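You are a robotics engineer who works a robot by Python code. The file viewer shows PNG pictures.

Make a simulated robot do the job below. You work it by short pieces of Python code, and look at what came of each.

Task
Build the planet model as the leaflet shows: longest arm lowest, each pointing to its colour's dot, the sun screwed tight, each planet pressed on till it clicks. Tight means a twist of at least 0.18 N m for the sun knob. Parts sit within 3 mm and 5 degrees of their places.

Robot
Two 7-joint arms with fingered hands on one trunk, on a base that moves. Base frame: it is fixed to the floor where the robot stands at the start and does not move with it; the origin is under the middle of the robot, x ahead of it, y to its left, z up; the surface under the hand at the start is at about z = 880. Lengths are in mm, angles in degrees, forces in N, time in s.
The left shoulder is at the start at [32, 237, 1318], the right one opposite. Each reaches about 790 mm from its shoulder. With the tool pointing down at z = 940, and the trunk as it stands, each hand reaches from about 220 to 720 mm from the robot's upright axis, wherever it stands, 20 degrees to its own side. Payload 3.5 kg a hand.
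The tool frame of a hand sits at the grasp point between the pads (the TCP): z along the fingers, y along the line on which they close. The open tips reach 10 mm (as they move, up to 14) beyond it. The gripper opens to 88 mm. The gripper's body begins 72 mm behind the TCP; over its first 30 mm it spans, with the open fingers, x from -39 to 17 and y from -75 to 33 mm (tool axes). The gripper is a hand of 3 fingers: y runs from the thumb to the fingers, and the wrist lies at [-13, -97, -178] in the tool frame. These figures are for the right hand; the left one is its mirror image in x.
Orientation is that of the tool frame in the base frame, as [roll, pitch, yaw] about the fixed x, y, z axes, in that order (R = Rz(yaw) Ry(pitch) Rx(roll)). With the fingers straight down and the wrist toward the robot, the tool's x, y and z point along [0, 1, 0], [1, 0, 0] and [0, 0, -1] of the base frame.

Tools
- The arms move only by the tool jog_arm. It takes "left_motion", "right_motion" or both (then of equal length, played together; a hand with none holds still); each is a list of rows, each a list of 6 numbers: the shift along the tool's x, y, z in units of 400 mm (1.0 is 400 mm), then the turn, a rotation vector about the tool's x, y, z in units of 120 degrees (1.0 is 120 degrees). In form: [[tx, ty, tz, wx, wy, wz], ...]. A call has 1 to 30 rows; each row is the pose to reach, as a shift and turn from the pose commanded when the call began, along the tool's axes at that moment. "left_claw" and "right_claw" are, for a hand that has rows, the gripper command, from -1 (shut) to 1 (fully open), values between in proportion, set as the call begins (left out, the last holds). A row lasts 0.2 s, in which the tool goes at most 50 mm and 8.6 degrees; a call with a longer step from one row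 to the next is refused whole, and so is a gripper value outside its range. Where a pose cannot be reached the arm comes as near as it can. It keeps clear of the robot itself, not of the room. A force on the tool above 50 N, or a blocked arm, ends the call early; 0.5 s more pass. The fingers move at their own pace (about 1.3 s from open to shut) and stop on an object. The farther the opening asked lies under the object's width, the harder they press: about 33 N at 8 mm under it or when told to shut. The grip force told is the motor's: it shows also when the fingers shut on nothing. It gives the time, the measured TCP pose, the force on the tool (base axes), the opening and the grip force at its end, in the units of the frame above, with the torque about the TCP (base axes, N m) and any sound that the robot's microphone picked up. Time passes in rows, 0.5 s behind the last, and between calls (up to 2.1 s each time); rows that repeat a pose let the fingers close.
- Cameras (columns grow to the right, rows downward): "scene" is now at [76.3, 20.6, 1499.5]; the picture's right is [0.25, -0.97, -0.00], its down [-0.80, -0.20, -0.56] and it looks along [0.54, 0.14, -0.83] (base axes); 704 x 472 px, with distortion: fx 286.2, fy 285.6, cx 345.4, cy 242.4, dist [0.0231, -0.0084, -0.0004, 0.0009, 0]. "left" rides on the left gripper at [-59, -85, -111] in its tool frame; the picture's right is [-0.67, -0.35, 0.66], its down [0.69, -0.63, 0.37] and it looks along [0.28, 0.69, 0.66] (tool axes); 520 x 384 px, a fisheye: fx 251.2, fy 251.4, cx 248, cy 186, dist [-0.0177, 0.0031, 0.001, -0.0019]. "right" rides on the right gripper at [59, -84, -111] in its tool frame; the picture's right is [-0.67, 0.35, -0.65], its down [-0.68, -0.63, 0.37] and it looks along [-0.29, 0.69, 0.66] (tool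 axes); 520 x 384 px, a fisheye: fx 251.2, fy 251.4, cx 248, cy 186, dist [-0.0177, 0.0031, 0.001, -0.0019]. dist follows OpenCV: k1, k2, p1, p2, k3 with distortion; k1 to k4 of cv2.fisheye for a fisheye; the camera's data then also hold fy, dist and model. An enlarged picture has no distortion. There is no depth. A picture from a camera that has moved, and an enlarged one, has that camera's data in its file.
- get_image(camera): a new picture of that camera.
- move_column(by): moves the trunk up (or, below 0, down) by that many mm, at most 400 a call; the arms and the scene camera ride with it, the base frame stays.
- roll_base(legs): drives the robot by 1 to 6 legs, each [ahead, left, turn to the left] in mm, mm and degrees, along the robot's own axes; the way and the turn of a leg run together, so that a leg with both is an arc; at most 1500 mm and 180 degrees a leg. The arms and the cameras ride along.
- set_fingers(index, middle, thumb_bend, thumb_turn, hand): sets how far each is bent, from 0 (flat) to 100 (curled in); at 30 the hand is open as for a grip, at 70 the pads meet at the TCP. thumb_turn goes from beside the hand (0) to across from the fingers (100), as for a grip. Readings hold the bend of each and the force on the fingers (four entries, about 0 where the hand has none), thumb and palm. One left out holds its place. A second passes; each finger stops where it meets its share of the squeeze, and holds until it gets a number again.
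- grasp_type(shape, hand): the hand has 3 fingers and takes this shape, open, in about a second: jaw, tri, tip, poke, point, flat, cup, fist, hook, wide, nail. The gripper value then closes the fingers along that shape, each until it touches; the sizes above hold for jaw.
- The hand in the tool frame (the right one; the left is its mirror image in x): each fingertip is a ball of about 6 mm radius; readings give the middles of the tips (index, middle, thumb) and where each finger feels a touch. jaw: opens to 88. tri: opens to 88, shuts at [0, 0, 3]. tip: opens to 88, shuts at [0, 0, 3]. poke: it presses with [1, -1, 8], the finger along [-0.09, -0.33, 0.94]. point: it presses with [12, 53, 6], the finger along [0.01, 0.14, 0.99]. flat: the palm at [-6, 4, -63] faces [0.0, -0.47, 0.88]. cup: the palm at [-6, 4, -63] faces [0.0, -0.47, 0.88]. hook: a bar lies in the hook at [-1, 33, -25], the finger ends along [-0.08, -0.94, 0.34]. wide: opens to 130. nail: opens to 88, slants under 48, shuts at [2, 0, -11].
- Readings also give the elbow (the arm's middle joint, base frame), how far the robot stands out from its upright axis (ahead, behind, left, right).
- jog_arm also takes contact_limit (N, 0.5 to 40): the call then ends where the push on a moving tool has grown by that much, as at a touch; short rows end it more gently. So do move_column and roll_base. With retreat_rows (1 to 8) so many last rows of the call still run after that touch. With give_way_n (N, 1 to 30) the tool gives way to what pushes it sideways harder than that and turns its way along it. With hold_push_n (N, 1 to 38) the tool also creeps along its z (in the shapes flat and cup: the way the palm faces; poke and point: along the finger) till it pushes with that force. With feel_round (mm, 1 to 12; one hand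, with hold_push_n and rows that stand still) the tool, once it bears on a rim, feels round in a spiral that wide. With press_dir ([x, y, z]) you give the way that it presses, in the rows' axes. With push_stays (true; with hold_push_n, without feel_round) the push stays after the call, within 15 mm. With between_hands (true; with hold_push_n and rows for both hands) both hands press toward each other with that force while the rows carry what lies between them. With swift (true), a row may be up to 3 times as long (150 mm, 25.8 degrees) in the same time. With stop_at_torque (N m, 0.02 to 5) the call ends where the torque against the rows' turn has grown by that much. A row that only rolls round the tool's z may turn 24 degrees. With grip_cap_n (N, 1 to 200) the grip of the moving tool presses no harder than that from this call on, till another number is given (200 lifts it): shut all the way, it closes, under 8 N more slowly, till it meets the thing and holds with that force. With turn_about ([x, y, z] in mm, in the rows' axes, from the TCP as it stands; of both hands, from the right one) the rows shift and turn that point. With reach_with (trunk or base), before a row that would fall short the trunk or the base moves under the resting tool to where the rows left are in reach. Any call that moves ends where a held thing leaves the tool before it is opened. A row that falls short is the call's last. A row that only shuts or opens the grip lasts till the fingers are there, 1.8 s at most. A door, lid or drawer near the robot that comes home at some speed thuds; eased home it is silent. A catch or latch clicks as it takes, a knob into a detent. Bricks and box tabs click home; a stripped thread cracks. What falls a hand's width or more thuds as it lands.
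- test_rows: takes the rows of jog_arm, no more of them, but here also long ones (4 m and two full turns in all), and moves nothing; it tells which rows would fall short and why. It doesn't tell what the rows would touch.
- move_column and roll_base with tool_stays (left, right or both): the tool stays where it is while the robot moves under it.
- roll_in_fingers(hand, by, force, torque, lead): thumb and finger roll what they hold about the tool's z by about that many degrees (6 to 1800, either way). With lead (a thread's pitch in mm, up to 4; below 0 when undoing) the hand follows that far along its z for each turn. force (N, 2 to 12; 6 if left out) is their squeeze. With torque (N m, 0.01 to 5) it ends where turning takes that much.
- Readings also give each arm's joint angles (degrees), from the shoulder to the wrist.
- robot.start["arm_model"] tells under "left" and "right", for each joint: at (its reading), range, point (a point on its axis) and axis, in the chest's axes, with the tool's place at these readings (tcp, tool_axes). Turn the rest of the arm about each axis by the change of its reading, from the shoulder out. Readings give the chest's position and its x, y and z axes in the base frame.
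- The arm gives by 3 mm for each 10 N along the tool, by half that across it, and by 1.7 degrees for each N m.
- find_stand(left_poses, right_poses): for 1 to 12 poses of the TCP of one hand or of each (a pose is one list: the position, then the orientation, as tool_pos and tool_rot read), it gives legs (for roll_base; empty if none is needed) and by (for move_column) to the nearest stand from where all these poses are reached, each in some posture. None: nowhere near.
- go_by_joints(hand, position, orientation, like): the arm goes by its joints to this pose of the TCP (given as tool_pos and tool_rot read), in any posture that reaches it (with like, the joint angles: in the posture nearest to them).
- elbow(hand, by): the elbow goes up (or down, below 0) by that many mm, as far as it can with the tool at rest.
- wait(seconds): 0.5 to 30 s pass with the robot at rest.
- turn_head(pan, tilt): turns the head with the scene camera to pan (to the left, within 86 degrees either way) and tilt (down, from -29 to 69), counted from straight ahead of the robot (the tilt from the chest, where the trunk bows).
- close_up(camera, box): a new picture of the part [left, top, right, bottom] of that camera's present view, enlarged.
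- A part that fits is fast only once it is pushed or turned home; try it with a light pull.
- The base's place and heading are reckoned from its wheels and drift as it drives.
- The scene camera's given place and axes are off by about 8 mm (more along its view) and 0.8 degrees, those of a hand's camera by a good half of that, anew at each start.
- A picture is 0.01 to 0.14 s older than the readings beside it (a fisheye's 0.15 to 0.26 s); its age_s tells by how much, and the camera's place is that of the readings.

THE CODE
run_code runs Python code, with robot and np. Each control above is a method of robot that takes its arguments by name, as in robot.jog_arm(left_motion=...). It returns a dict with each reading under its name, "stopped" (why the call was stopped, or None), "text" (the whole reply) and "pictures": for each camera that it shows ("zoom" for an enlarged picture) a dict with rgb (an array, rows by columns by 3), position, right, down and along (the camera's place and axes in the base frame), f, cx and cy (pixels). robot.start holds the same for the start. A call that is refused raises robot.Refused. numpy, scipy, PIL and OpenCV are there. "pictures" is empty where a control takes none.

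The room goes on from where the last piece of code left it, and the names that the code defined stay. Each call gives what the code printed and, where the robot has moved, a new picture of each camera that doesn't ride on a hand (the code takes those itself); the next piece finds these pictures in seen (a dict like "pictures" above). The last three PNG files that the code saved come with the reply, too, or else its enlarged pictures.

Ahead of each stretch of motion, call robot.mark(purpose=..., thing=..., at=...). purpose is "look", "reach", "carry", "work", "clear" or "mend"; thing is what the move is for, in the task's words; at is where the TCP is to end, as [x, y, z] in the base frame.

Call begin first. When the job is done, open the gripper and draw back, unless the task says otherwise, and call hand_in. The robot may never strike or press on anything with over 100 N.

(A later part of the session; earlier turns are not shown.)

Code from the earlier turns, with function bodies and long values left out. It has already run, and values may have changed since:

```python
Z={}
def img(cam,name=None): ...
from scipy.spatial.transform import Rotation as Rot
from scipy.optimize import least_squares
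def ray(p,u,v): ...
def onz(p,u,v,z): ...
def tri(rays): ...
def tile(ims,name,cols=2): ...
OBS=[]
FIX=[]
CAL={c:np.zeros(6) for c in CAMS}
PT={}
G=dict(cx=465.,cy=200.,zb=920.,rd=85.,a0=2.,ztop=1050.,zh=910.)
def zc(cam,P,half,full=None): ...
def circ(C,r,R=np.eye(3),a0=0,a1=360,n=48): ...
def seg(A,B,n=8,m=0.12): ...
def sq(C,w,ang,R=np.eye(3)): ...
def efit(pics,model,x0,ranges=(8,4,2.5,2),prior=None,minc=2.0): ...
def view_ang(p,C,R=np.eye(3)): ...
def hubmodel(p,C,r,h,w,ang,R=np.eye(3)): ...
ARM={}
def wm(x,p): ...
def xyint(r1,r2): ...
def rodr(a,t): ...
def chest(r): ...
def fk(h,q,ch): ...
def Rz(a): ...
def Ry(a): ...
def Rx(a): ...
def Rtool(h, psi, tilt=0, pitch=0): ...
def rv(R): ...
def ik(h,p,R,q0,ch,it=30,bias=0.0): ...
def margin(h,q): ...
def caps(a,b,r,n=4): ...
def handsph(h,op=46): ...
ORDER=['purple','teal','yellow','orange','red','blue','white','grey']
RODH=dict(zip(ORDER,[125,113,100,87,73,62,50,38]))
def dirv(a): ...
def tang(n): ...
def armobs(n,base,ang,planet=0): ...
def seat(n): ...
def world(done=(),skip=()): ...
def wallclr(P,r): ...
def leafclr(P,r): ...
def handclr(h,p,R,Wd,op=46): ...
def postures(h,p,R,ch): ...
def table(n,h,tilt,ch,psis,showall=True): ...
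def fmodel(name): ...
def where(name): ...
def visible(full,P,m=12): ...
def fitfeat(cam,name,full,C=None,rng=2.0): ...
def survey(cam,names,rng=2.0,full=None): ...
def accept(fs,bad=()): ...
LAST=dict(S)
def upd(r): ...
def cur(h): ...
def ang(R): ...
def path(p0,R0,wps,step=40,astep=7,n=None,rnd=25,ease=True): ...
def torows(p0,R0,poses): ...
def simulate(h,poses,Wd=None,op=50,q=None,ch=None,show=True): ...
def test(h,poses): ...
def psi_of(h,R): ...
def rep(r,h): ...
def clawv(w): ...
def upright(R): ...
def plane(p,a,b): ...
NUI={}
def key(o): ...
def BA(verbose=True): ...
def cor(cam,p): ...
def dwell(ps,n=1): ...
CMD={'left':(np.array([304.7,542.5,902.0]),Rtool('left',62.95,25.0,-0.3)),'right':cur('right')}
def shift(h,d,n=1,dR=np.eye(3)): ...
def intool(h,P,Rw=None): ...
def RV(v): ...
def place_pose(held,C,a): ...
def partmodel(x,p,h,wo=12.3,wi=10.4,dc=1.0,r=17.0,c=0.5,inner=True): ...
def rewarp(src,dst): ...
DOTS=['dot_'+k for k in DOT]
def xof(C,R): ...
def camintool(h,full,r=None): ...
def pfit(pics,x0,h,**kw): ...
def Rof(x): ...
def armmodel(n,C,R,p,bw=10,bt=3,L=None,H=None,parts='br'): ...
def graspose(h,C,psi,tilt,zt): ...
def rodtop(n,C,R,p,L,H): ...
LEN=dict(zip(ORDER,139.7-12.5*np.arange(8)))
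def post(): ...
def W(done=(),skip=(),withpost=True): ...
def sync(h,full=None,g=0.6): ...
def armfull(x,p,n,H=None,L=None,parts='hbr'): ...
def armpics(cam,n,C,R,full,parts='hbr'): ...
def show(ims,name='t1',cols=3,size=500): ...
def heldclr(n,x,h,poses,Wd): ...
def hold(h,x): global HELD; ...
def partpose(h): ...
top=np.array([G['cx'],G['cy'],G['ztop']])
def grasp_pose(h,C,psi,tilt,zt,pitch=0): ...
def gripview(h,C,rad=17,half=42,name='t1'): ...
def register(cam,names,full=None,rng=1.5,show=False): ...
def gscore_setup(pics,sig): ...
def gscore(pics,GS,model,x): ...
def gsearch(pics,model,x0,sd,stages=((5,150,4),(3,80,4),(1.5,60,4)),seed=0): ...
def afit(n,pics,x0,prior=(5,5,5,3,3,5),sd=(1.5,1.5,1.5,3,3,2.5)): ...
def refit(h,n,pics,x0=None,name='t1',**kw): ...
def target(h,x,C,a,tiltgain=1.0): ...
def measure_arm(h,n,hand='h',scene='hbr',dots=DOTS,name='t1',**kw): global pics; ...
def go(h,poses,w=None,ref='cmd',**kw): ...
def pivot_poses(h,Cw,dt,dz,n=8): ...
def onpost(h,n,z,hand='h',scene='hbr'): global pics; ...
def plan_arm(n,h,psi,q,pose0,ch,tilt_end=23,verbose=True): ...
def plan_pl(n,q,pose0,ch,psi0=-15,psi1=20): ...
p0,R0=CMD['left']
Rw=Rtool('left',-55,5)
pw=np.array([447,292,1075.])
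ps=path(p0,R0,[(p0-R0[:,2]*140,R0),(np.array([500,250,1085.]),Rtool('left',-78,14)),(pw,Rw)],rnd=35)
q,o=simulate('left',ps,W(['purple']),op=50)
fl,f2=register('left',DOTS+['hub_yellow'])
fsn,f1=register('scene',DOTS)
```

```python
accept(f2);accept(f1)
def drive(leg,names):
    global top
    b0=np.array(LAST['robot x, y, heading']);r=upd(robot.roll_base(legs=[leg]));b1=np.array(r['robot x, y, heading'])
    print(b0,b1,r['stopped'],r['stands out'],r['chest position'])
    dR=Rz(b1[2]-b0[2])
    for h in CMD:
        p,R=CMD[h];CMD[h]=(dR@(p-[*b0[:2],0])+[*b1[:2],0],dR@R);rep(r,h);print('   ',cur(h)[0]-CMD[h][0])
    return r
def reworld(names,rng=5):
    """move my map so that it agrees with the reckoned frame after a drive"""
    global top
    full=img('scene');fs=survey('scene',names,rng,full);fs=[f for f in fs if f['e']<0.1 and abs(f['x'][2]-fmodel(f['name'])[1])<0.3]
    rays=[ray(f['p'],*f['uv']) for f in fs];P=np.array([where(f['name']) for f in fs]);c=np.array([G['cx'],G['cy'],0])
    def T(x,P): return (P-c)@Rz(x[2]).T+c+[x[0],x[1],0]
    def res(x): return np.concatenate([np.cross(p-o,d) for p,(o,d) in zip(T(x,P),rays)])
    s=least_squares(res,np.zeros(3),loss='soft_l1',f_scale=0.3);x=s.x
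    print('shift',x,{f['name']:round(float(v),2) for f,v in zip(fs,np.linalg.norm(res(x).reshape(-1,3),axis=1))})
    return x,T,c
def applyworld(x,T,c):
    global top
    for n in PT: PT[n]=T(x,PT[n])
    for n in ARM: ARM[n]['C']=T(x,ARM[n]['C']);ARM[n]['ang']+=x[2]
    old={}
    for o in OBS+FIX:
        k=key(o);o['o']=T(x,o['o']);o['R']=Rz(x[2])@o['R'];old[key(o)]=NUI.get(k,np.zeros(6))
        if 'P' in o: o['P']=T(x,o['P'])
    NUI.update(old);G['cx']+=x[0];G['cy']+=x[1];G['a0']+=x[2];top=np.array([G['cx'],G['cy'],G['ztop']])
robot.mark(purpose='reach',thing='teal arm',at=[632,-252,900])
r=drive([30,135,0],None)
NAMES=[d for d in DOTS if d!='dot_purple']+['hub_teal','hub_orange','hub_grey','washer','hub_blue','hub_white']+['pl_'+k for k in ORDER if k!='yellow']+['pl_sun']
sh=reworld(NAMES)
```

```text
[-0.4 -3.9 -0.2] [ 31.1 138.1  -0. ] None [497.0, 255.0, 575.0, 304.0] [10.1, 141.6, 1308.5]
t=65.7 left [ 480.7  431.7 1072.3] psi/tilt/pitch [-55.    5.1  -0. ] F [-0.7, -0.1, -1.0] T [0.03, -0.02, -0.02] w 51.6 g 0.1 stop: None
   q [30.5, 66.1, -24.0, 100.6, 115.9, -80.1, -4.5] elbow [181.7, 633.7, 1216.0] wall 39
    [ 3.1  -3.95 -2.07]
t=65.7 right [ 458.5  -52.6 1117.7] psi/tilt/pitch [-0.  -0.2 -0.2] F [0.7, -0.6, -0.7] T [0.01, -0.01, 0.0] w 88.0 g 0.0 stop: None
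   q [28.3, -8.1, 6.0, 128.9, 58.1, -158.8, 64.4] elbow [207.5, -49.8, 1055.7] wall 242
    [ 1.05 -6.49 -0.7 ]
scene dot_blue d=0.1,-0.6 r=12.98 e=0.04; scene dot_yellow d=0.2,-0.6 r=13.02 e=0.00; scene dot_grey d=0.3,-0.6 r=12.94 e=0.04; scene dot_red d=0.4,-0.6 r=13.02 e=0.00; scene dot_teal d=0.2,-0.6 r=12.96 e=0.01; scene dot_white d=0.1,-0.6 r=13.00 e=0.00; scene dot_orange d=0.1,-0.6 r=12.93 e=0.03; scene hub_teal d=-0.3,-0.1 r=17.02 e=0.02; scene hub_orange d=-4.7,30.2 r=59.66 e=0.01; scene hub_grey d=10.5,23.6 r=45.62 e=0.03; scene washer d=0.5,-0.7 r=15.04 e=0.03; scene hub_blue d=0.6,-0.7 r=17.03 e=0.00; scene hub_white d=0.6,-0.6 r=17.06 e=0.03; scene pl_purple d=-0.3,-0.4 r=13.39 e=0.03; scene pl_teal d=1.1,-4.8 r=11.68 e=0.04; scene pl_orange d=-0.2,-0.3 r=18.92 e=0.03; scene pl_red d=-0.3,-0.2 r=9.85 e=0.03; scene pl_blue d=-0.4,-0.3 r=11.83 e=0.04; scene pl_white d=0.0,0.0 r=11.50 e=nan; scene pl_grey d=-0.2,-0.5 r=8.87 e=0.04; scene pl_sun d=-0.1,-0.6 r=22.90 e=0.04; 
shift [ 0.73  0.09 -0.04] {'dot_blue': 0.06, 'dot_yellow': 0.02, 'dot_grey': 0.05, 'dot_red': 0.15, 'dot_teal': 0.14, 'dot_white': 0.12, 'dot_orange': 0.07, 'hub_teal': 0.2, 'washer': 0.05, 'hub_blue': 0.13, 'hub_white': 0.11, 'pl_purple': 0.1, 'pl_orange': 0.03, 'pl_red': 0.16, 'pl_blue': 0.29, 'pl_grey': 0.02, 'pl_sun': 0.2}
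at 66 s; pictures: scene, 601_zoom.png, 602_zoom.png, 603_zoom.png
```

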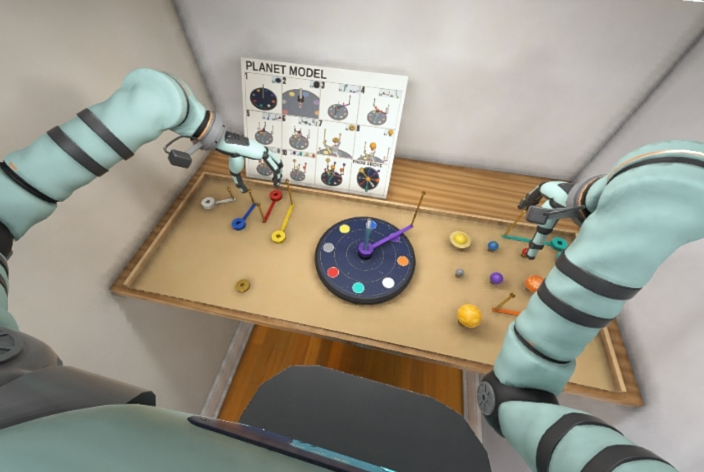

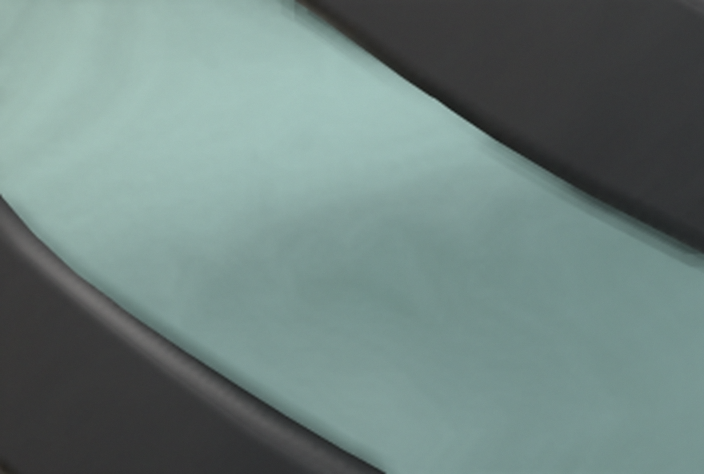

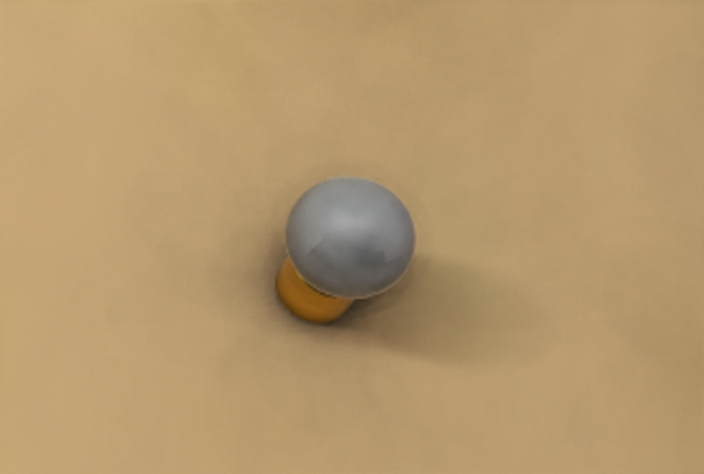

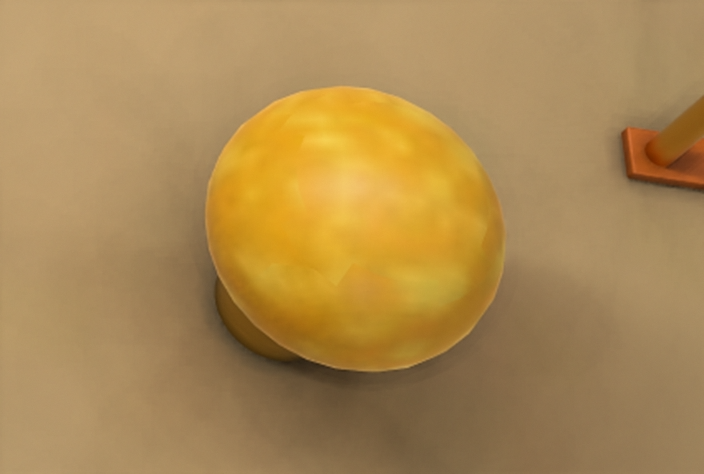

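```python
applyworld(*sh)
def good(fs): return [f for f in fs if f['e']<0.1 and abs(f['x'][2]-fmodel(f['name'])[1])<0.25 and np.hypot(*f['x'][:2])<4]
fr=img('right','t2');fsn=img('scene')
f2=good(survey('right',[n for n in NAMES+['top'] if n!='washer'],2,fr));f1=good(survey('scene',[n for n in NAMES if n not in('hub_orange','hub_grey','pl_teal','pl_white')]+['hub_yellow','hub_red'],1,fsn))
tile([f['im'] for f in f2],'t1',8)
accept(f2,['top']);accept(f1);BA();top=np.array([G['cx'],G['cy'],G['ztop']])
for n in ORDER[1:]: ARM[n]['C']=PT['hub_'+n].copy()
for h in CMD: CMD[h]=cur(h)
sync('right',fr,1.0);fl,_=register('left',DOTS+['hub_yellow']);sync('left',fl,1.0)
print(ARM['teal'])
```

```text
right dot_blue d=-1.6,-0.6 r=12.94 e=0.02; right dot_yellow d=-1.5,-0.8 r=12.98 e=0.02; right dot_orange d=-1.7,-0.7 r=12.93 e=0.02; right hub_teal d=1.3,1.4 r=17.00 e=0.02; right hub_orange d=-0.2,1.2 r=17.09 e=0.03; right hub_grey d=0.2,1.2 r=17.10 e=0.00; right pl_purple d=-1.3,0.7 r=13.41 e=0.04; right pl_teal d=-0.2,-1.1 r=13.50 e=0.02; right pl_orange d=-2.2,1.4 r=18.66 e=0.07; right pl_red d=-1.1,0.6 r=9.73 e=0.03; right pl_blue d=-1.5,0.3 r=11.77 e=0.04; right pl_white d=-0.2,1.0 r=11.51 e=0.04; right pl_grey d=-1.7,0.2 r=8.94 e=0.03; right pl_sun d=-1.8,0.2 r=22.96 e=0.05; right top d=-1.3,-0.1 r=3.94 e=0.06; 
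scene dot_blue d=-0.0,-0.1 r=12.98 e=0.04; scene dot_yellow d=0.0,0.0 r=13.02 e=0.00; scene dot_grey d=0.1,0.0 r=12.94 e=0.03; scene dot_red d=0.1,0.0 r=13.03 e=0.00; scene dot_teal d=0.1,0.0 r=12.97 e=0.03; scene dot_white d=0.1,-0.0 r=13.00 e=0.00; scene dot_orange d=0.1,-0.0 r=12.93 e=0.03; scene hub_teal d=-0.1,0.2 r=17.02 e=0.03; scene washer d=-0.0,-0.0 r=15.04 e=0.03; scene hub_blue d=0.0,-0.1 r=17.04 e=0.00; scene hub_white d=-0.1,-0.1 r=17.07 e=0.02; scene pl_purple d=-0.1,0.1 r=13.39 e=0.03; scene pl_orange d=-0.0,0.0 r=18.92 e=0.03; scene pl_red d=-0.2,0.1 r=9.80 e=0.03; scene pl_blue d=-0.2,0.0 r=11.76 e=0.02; scene pl_grey d=-0.0,0.0 r=8.87 e=0.04; scene pl_sun d=0.1,-0.0 r=22.89 e=0.04; scene hub_yellow d=0.2,-0.1 r=17.03 e=0.00; scene hub_red d=0.1,-0.2 r=17.03 e=0.01; 
scene [-3.07 -0.16 13.77 -0.03  0.37 -0.37] [0.93 1.11 1.15 0.08 0.07 0.08]
left [-3.87 -3.51  4.97 -0.11 -0.2   0.17] [0.63 0.59 0.81 0.08 0.1  0.09]
right [ 5.06  1.24  4.68 -0.01 -0.06  0.2 ] [1.01 0.89 1.08 0.14 0.14 0.12]
{'cx': (474.39, 0.59), 'cy': (204.46, 0.45), 'zb': (911.71, 0.89), 'rd': (89.16, 0.15), 'a0': (2.33, 0.09), 'ztop': (1043.69, 1.01), 'zh': (900.85, 0.83)}
rms 0.57 [('right', 'hub_teal', 4.8), ('right', 'pl_teal', 4.3), ('right', 'pl_teal', 1.7), ('right', 'hub_teal', 1.1), ('left', None, 1.0)]
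sync right cam [-1.39  0.34  0.26] tool [0. 0. 0.] rot [ 0.01  0.01 -0.02]
reg left [ 1.22 -0.05  0.43 -0.    0.13 -0.04] ['blue', 'yellow', 'grey', 'red', 'teal', 'white', 'orange', 'purple', 'yellow'] [0.3 0.3 0.1 0.2 0.4 0.2 0.1 0.3 0.6]
sync left cam [ 0.08 -0.88  0.46] tool [0. 0. 0.] rot [-0.    0.04  0.01]
{'C': array([ 632.99, -252.47,  900.85]), 'ang': np.float64(92.24531253384157), 'L': np.float64(126.43943363174645)}
at 66 s; pictures: t2.png, t1.png
```

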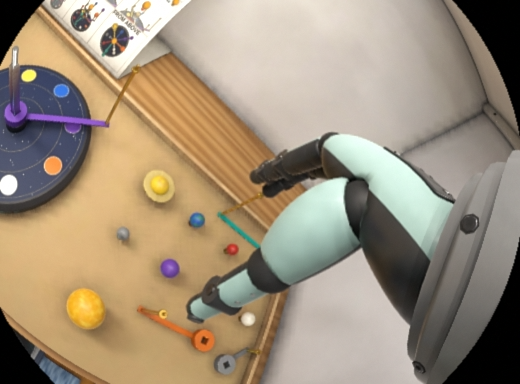

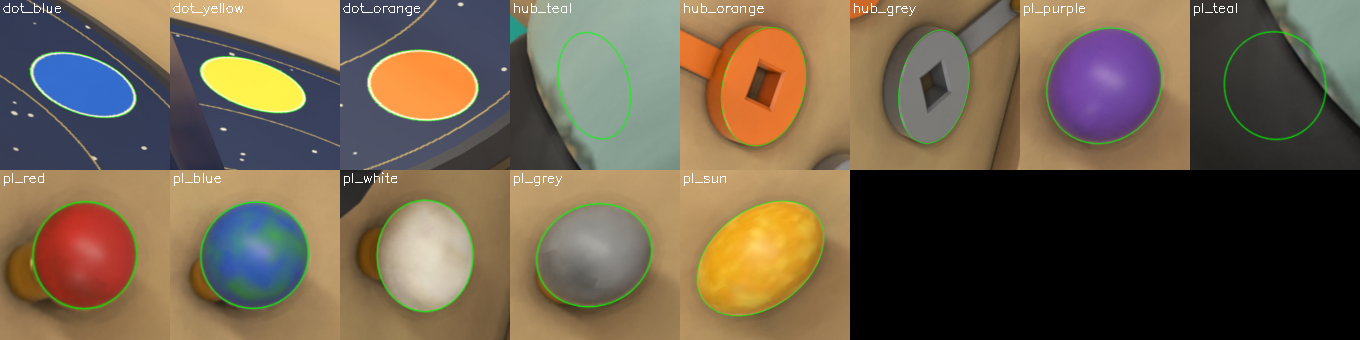

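```python
k=tuple(np.round(fr['position'],1))
OBS[:]=[o for o in OBS if not(o['cam']=='right' and key(o)[1]==k and o['name'] in('hub_teal','pl_teal','pl_orange'))]
_ff=fitfeat
def fitfeat(cam,name,full,C=None,rng=2.0):
    f=_ff(cam,name,full,C,rng);m,_=fmodel(name);p=f['p']
    f['sup']=gscore([p],gscore_setup([p],1.5),lambda x,p:m(f['C'],p,f['x'][2]),None)
    if f['sup']<0.3: f['e']=9
    return f
BA();top=np.array([G['cx'],G['cy'],G['ztop']])
for n in ORDER[1:]: ARM[n]['C']=PT['hub_'+n].copy()
DONE=['purple']
pg,Rg=grasp_pose('right',ARM['teal']['C'],-50,5,899.3,-1.5)
ps=path(*CMD['right'],[(pg+[-35,25,135],Rz(8)@Rg),(pg+[0,0,70],Rg),(pg+[0,0,24],Rg)],rnd=40)
q,o=simulate('right',ps,W(DONE),op=50);print(o[:,3].round());t=test('right',ps+[(pg,Rg)]);assert 'every row' in t['text'] and o[:-2,3].min()>8
r=go('right',dwell(ps),w=48)
fr=img('right','t2');fsn=img('scene')
f2=survey('right',['hub_teal','pl_teal','pl_red','pl_blue','pl_white'],2,fr);tile([f['im'] for f in f2],'t1',8);print([f['sup'] for f in f2])
```

```text
scene [-3.04  0.21 13.77  0.    0.37 -0.37] [0.93 1.11 1.14 0.08 0.07 0.08]
left [-3.89 -3.53  4.88 -0.11 -0.2   0.17] [0.63 0.59 0.8  0.08 0.1  0.09]
right [4.47 1.55 4.25 0.04 0.05 0.22] [1.02 0.9  1.07 0.14 0.14 0.12]
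{'cx': (474.42, 0.59), 'cy': (204.42, 0.45), 'zb': (911.78, 0.89), 'rd': (89.17, 0.15), 'a0': (2.33, 0.09), 'ztop': (1043.67, 1.0), 'zh': (900.91, 0.82)}
rms 0.28 [('left', None, 1.0), ('right', None, 0.8), ('left', 'hub_oldpurple', 0.8), ('left', None, 0.7), ('right', 'tip_teal', 0.7)]
sim right 12 rows err 0.0 margin 11 elbowwall 100 clr 18 q [ 38.  22.  -3.  57.  16. -79.  81.] elbow [ 262. -187. 1107.]
[128. 120. 115.  98.  83.  83.  88.  65.  52.  39.  24.  18.]
test: every row is in reach
right fingertips at the last pose, as now bent (base frame): [[669.0, -289.0, 901.0], [659.0, -298.0, 899.0], [602.0, -216.0, 899.0]]
t=68.7 right [ 637.5 -251.7  922.9] psi/tilt/pitch [-50.02   5.1    1.39] F [0.2, -0.5, 0.7] T [-0.04, -0.03, 0.01] w 47.4 g 0.0 stop: None
   q [37.4, 23.8, -6.8, 58.0, 19.6, -79.6, 83.1] elbow [261.7, -198.9, 1109.5] wall 91
   meas-cmd [ 2.15  0.55 -0.4 ] [ 0.14 -0.01  0.11] ff [0.0, 0.0, 0.1, 0.1, 0.0, 0.1]
right hub_teal d=-0.3,1.2 r=17.07 e=0.00; right pl_teal d=-0.2,1.1 r=13.43 e=0.02; 
[np.float64(0.797551378708322), np.float64(0.9413575301160384)]
at 69 s; pictures: scene, t2.png, t1.png
```

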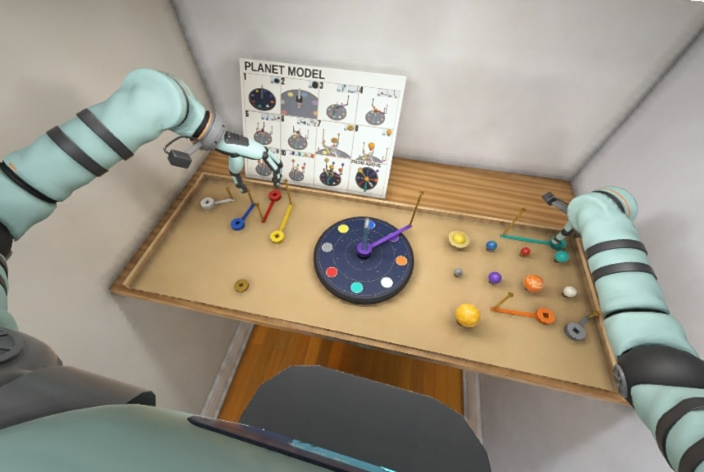

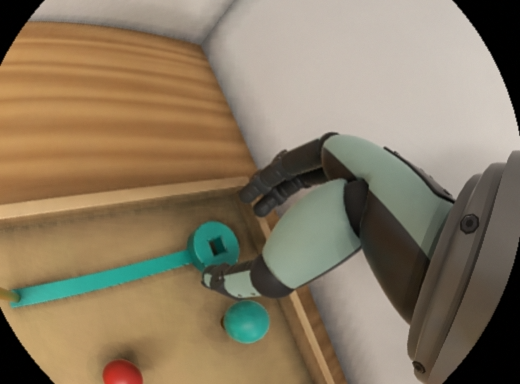

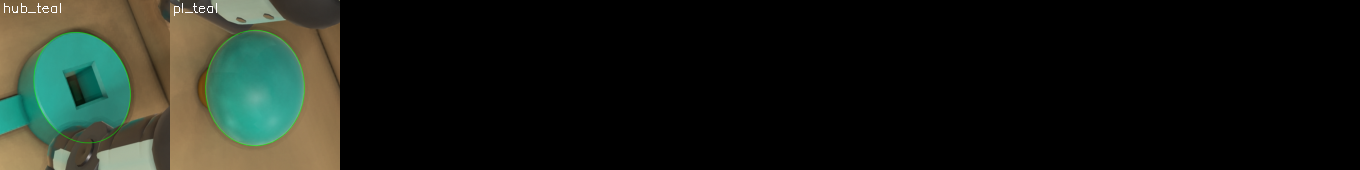

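```python
accept(f2);BA(False);top=np.array([G['cx'],G['cy'],G['ztop']]);print(CAL['right'])
for n in ORDER[1:]: ARM[n]['C']=PT['hub_'+n].copy()
sync('right',fr,0.7)
pg,Rg=grasp_pose('right',ARM['teal']['C'],-50,5,899.2,-1.5)
r=go('right',dwell(path(*CMD['right'],[(pg,Rg)],step=8)),contact_limit=3);print(r['right_fingertips'])
fr,_=register('right',['hub_teal','pl_teal','pl_red']);sync('right',fr,0.4)
gripview('right',ARM['teal']['C'])
```

```text
[4.61 1.07 4.64 0.04 0.01 0.2 ]
sync right cam [ 0.85  0.25 -1.17] tool [ 2.15  0.55 -0.4 ] rot [ 0.11 -0.    0.12]
t=70.3 right [ 635.3 -252.9  907.1] psi/tilt/pitch [-50.02   5.1    1.29] F [-0.2, 0.5, 0.1] T [-0.01, -0.03, -0.03] w 47.3 g 0.1 stop: stopped in row 4 (right hand): the force on the tool changed by as much as was asked; the commanded pose now lies on the row's line, as far along as the tool got
   q [37.3, 23.5, -7.7, 55.1, 18.0, -75.9, 83.0] elbow [257.2, -196.7, 1108.5] wall 93
   meas-cmd [-0.4  -1.07  0.01] [0.19 0.05 0.09] ff [0.0, 0.4, 0.0, 0.0, 0.1, 0.1]
[[4.9, 29.8, 4.6], [-8.6, 28.6, 3.0], [-0.4, -30.7, 1.9]]
reg right [-0.93  0.02  0.37  0.01 -0.1   0.04] ['teal', 'eal'] [0.3 0.5]
sync right cam [-0.63 -0.31 -1.22] tool [-0.4  -1.07  0.01] rot [ 0.17 -0.01  0.14]
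tips [[ 658.74 -271.62  903.42]
 [ 647.54 -279.41  903.79]
 [ 615.63 -228.75  904.14]]
at 70 s; pictures: scene, t1.png
```

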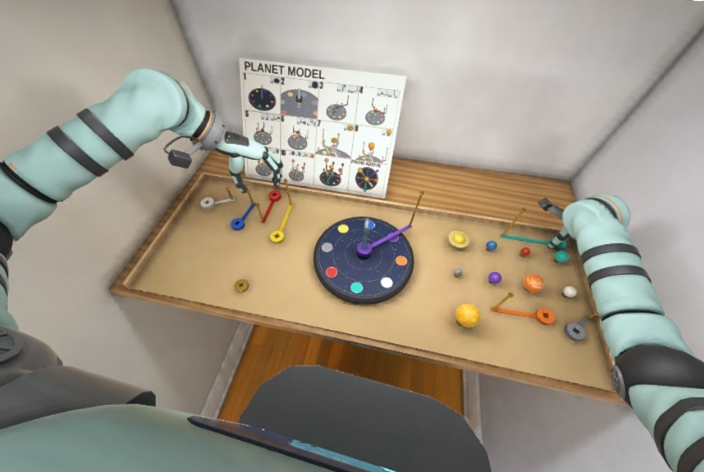

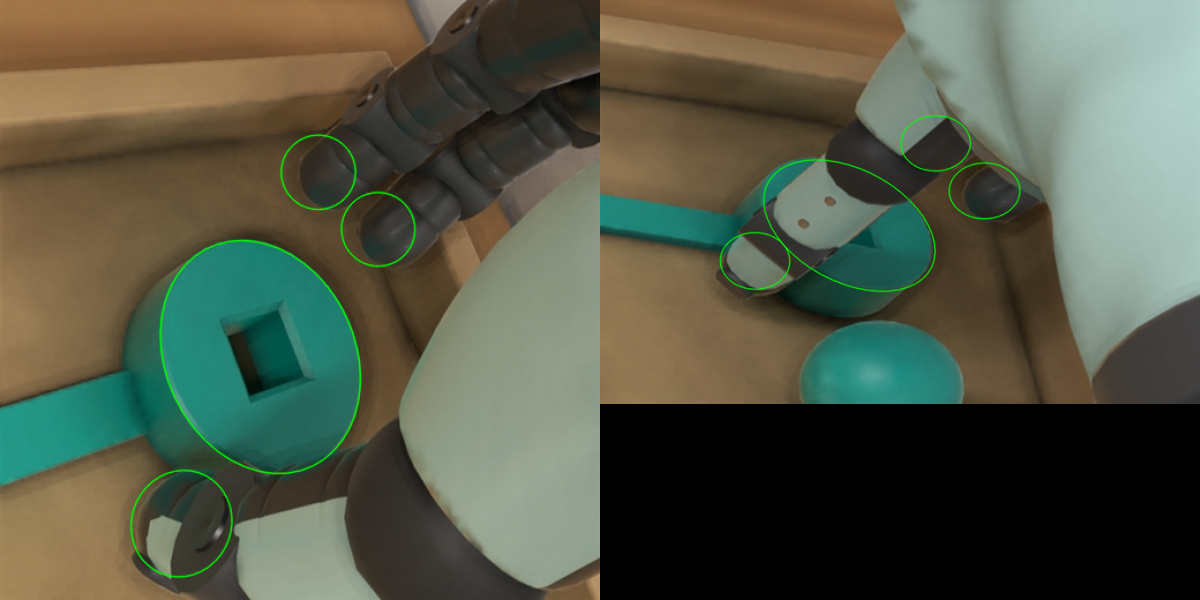

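```python
fsn=img('scene')
pa=zc('right',[665,-280,905],45,fr);pb=zc('scene',[665,-280,905],55,fsn)
pc_=cor('scene',Z['sr1']);pd=cor('right',Z['rr1'])
print('outer corner',tri([ray(pc_,696,186),ray(pd,519,337)]),'inner',tri([ray(pc_,679,201),ray(pd,512,339)]))
for z in (900,905,910): print(z,onz(pc_,679,201,z),onz(pc_,703,420,z),'foot',onz(pc_,668,216,889.9),onz(pc_,693,430,889.9))
pe=zc('scene',[640,-285,905],40,fsn)
show([pa['rgb'],pb['rgb'],Z['sr1']['rgb'][150:400,500:],Z['hhteal']['rgb']],'t1',2,700)
```

```text
outer corner (array([ 696.81, -305.66,  889.71]), [np.float64(1.4575107772354772), np.float64(1.4575107772353901)]) inner (array([ 719.68, -315.2 ,  855.69]), [np.float64(0.41081183051500253), np.float64(0.4108118305148365)])
900 [ 675.61 -291.45  900.  ] [ 540.97 -292.65  900.  ] foot [ 673.84 -290.68  889.9 ] [ 541.9  -293.15  889.9 ]
905 [ 670.57 -288.75  905.  ] [ 537.07 -289.94  905.  ] foot [ 673.84 -290.68  889.9 ] [ 541.9  -293.15  889.9 ]
910 [ 665.54 -286.06  910.  ] [ 533.18 -287.24  910.  ] foot [ 673.84 -290.68  889.9 ] [ 541.9  -293.15  889.9 ]
at 70 s; pictures: t1.png
```

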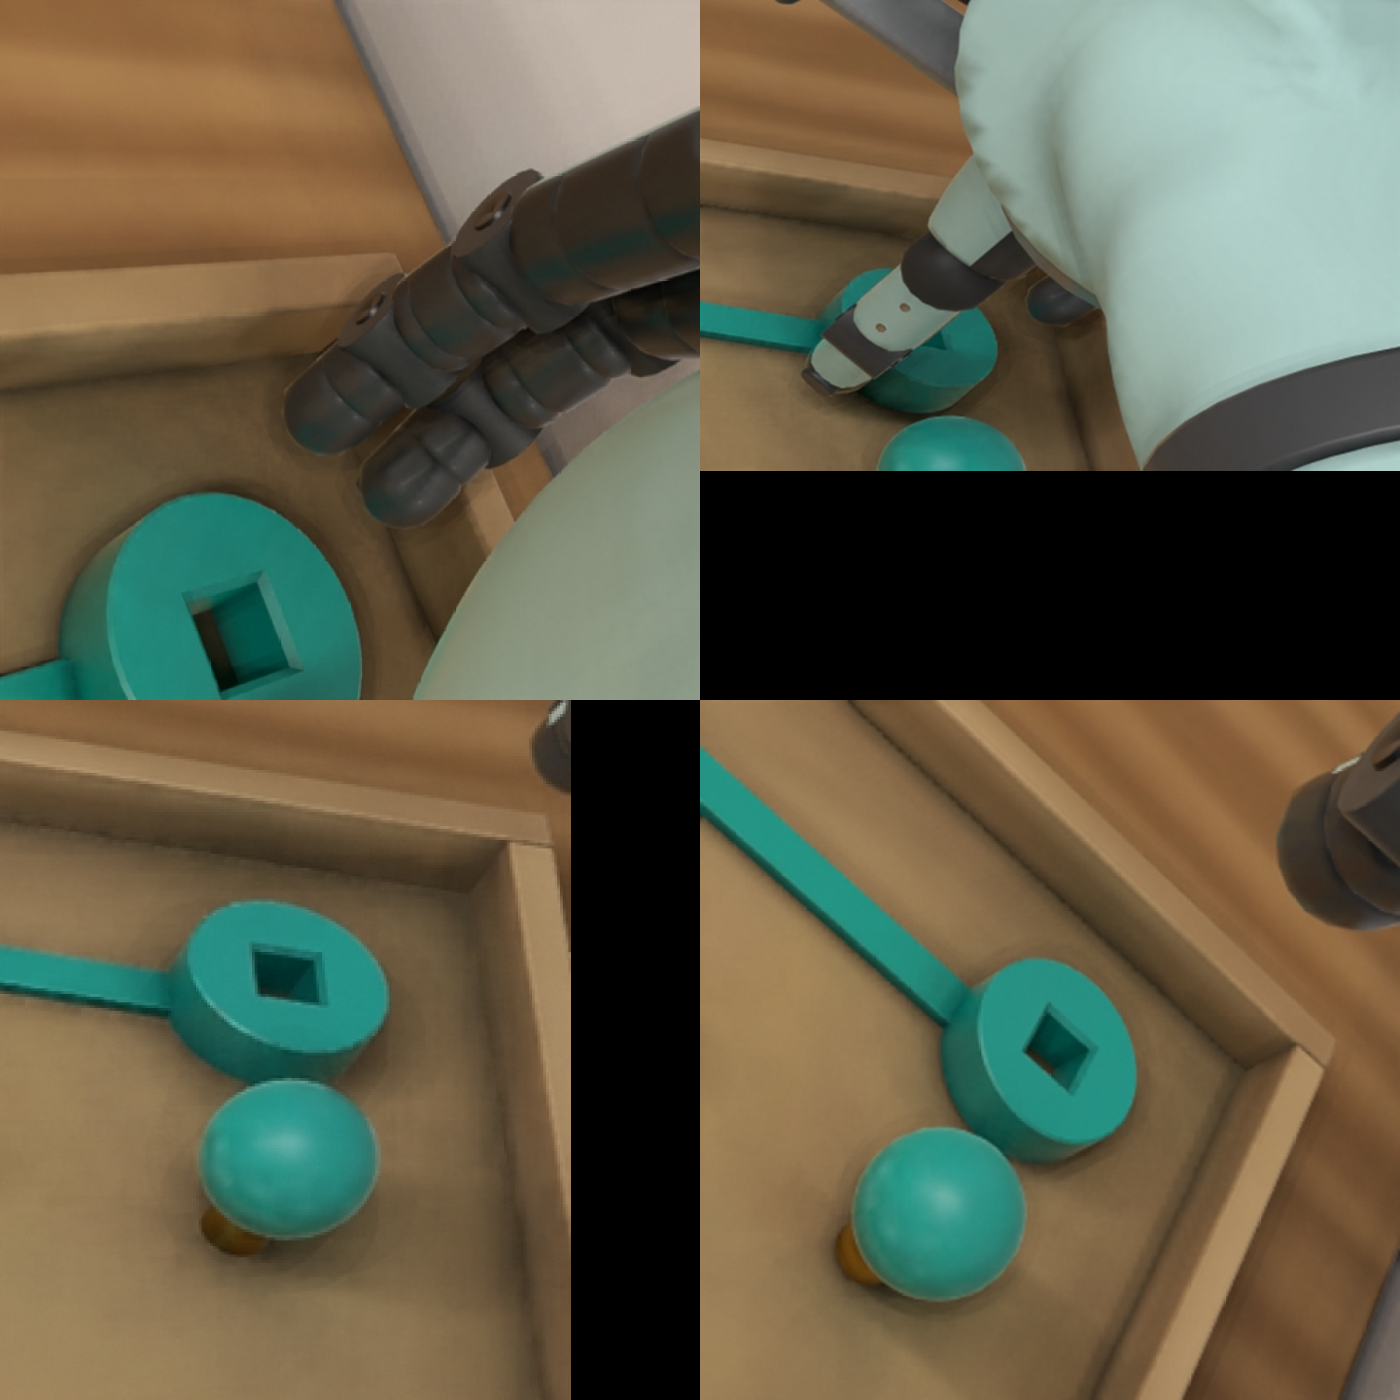

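```python
pg,Rg=grasp_pose('right',ARM['teal']['C'],-45,5,899.4,-1.5);pg=pg-dirv(-45)*3.0
ps=[(np.array([*pg[:2],907.]),Rg)]*2+path(np.array([*pg[:2],907.]),Rg,[(pg,Rg)],n=3)
r=go('right',dwell(ps),w=41,contact_limit=3);print(r['right_fingertips'])
fr,_=register('right',['hub_teal','pl_teal','pl_red']);sync('right',fr,0.4)
gripview('right',ARM['teal']['C'])
```

```text
t=71.5 right [ 634.2 -250.4  905.8] psi/tilt/pitch [-45.62   5.1    1.39] F [-0.3, 0.7, -0.1] T [0.01, -0.03, -0.01] w 41.1 g 0.1 stop: stopped in row 3 (right hand): the force on the tool changed by as much as was asked; the commanded pose now lies on the row's line, as far along as the tool got
   q [35.9, 24.6, -8.3, 57.4, 20.5, -74.2, 78.0] elbow [252.5, -203.8, 1105.5] wall 86
   meas-cmd [ 0.06  0.13 -1.13] [ 0.1  -0.    1.49] ff [0.1, 0.0, 0.1, 0.1, 0.0, 0.0]
[[4.7, 26.8, 3.2], [-9.0, 28.1, 3.0], [0.1, -28.1, 2.6]]
reg right [-1.77 -0.2   0.96 -0.03 -0.16  0.06] ['teal', 'eal', 'ed'] [1.5 1.  0.7]
sync right cam [-1.06  0.34 -1.49] tool [ 0.06  0.13 -1.13] rot [0.16 0.03 1.58]
tips [[ 656.01 -266.49  904.29]
 [ 647.02 -276.86  903.31]
 [ 614.86 -229.88  903.13]]
at 71 s; pictures: scene, t1.png
```

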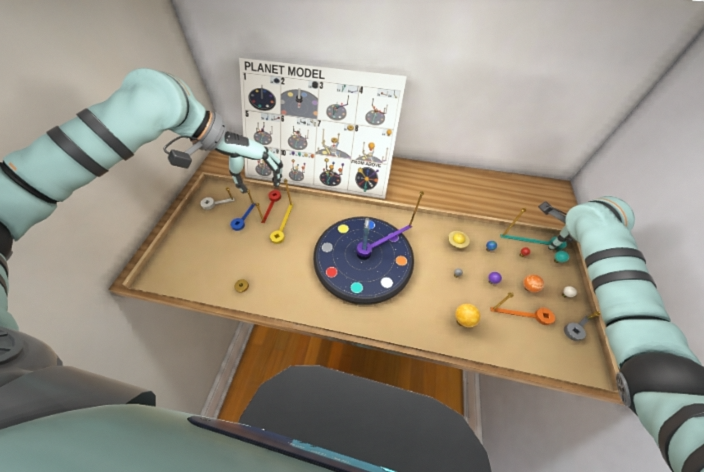

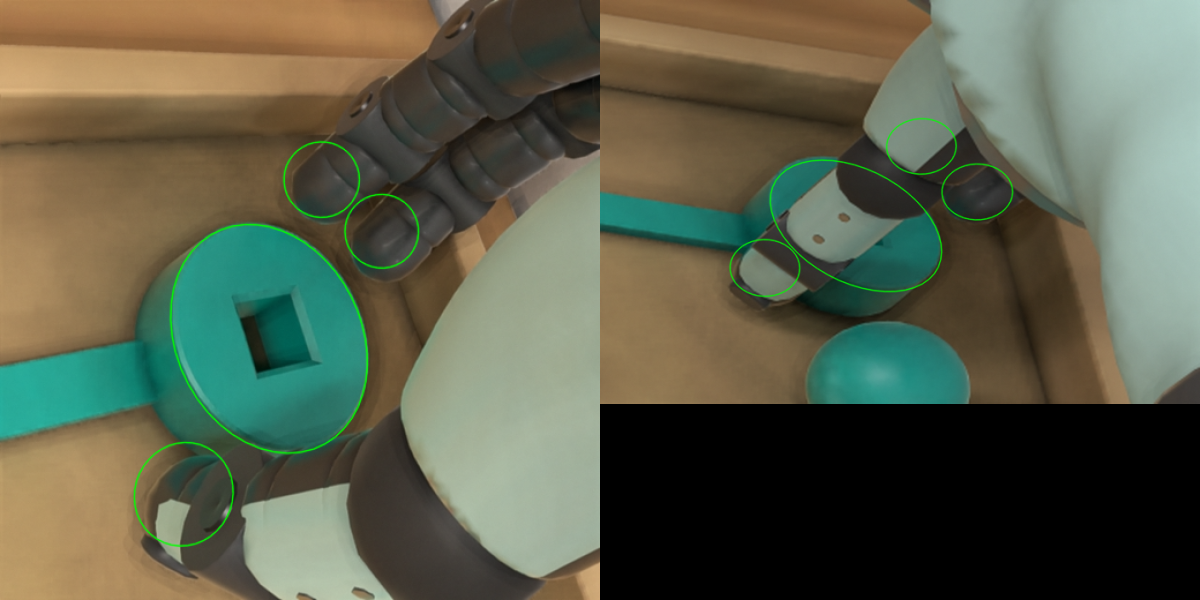

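```python
CMD['right']=(np.array([633.7,-250.3,905.9]),Rtool('right',-45.5,5.05,-1.4))
C=ARM['teal']['C'];print(C,r['stands out'])
psi=-42;Rg=Rtool('right',psi,3,-1.5);pg=np.array([C[0],C[1],899.6])-dirv(psi)*(27.5-23.2)-dirv(psi-90)*1.7
ps=[(np.array([*pg[:2],906.]),Rg)]*2+path(np.array([*pg[:2],906.]),Rg,[(pg,Rg)],n=3)
r=go('right',dwell(ps),contact_limit=3.5);print(r['right_fingertips'])
fr,_=register('right',['hub_teal','pl_teal','pl_red']);sync('right',fr,0.4)
gripview('right',ARM['teal']['C'])
```

```text
[ 633.41 -251.84  900.87] [642.0, 255.0, 573.0, 439.0]
t=73.6 right [ 629.5 -248.8  902.6] psi/tilt/pitch [-42.08   2.8    1.7 ] F [0.4, 0.3, 1.1] T [0.01, 0.0, -0.02] w 41.3 g 0.1 stop: None
   q [35.2, 24.9, -9.4, 58.1, 20.9, -73.7, 74.8] elbow [251.2, -203.5, 1104.0] wall 87
   meas-cmd [-1.85 -1.1   3.  ] [-0.28 -0.01 -0.01] ff [0.1, 0.0, 0.0, 0.1, 0.0, 0.1]
[[5.4, 26.0, 2.9], [-9.0, 28.1, 3.0], [-0.2, -26.6, 3.4]]
  drop hub_tealreg right [-0.59 -0.25  0.45  0.03 -0.04  0.05] ['eal', 'ed'] [0.3 0.3]
sync right cam [-2.31 -0.67  2.14] tool [-1.85 -1.1   3.  ] rot [-0.2  -0.07  0.02]
tips [[ 653.57 -261.39  898.71]
 [ 645.51 -273.49  897.92]
 [ 610.82 -230.31  896.48]]
at 74 s; pictures: scene, t1.png
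```

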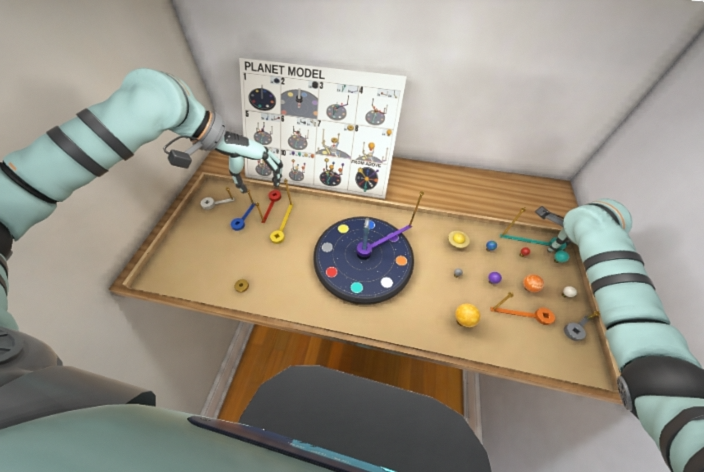

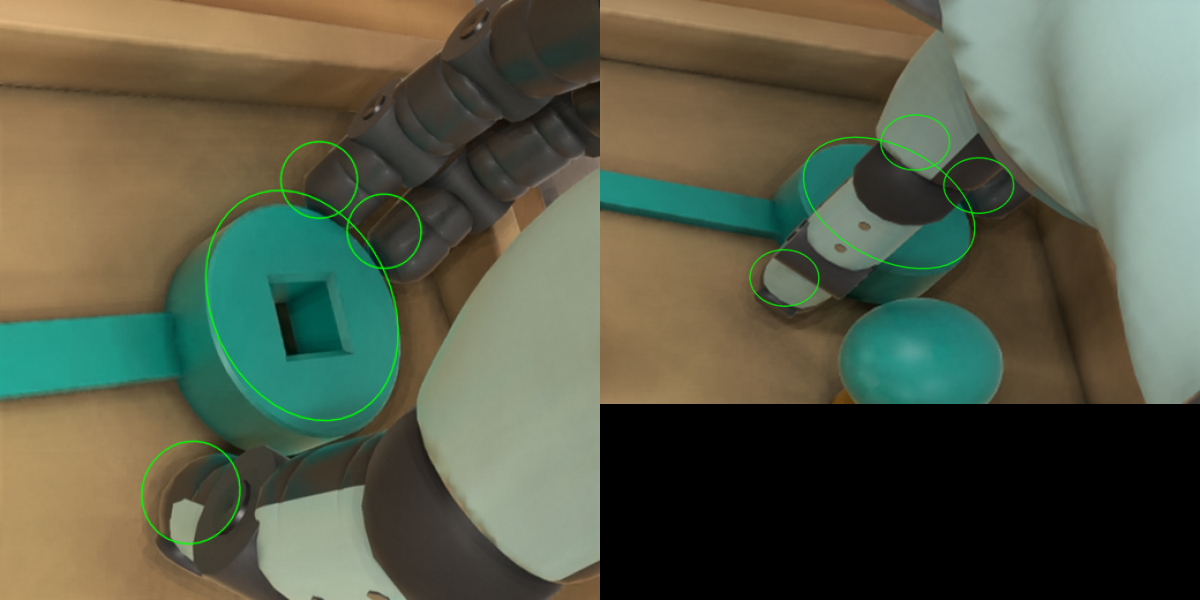

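```python
CMD['right']=(np.array([629.3,-248.6,902.1]),Rtool('right',-42.05,2.85,-1.6))
pc,Rc=CMD['right']
r=go('right',dwell([(pc+[0,0,-2.7],Rc)]),contact_limit=3.5)
assert not r['stopped']
r=go('right',dwell([CMD['right']],5),w=0,grip_cap_n=18);print(r['right_fingertips'])
fr,_=register('right',['pl_teal','pl_red']);fsn,_=register('scene',DOTS);sync('right',fr,0.5)
C=ARM['teal']['C']+[-3,2,1];R=Rz(ARM['teal']['ang'])
pics=armpics('right','teal',C,R,fr,'hb')+armpics('scene','teal',C,R,fsn,'br')
x,e,ims=afit('teal',pics,xof(C,R),sd=(2,2,.7,1,1,2));print(x,e,C);show(ims,'t1',2,600)
pc,Rc=CMD['right'];print(pc+np.array(r['right_fingertips'])@Rc.T)
```

```text
t=74.3 right [ 627.8 -249.4  899.2] psi/tilt/pitch [-42.09   3.     1.7 ] F [0.1, 0.1, 0.5] T [0.0, 0.0, -0.01] w 41.4 g 0.0 stop: None
   q [35.1, 24.9, -9.6, 57.7, 20.7, -73.1, 74.9] elbow [248.2, -203.5, 1102.1] wall 87
   meas-cmd [-1.5 -0.8 -0.2] [ 0.04 -0.17  0.04] ff [0.1, 0.1, 0.0, 0.1, 0.0, 0.1]
t=76.0 right [ 628.2 -249.3  899.5] psi/tilt/pitch [-42.09   3.     1.7 ] F [0.4, 0.0, 0.0] T [-0.03, -0.07, -0.02] w 27.4 g 12.6 stop: None
   q [35.2, 24.9, -9.6, 57.7, 20.7, -73.2, 74.9] elbow [248.2, -203.5, 1102.1] wall 87
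   meas-cmd [-1.1 -0.7  0.1] [ 0.04 -0.17  0.04] ff [6.6, 3.9, 0.1, 0.1, 11.0, 0.1]
[[4.8, 21.8, 2.2], [-10.5, 19.5, 3.2], [0.4, -19.0, 1.9]]
reg right [-0.73 -0.19  0.15 -0.01 -0.04  0.07] ['eal', 'ed'] [0.3 0.4]
reg scene [ 0.2   0.07 -0.09 -0.01  0.04  0.01] ['blue', 'yellow', 'grey', 'red', 'teal', 'white', 'orange', 'purple'] [0.2 0.3 0.1 0.1 0.1 0.3 0.1 0.2]
sync right cam [-0.51  0.37 -0.31] tool [-1.1 -0.7  0.1] rot [ 0.06 -0.14  0.09]
  search [[0.1, -0.3, -0.3, -0.1, -0.0, -0.1, np.float64(3.4)], [0.0, -0.0, -0.0, -0.1, -0.0, 0.1, np.float64(3.4)]]
[ 629.44 -250.29  901.63   -0.1     0.81   90.25] 0.23905979870258712 [ 630.41 -249.84  901.87]
[[ 648.41 -259.66  898.01]
 [ 636.54 -269.45  896.16]
 [ 615.19 -235.59  896.92]]
at 76 s; pictures: scene, t1.png
```

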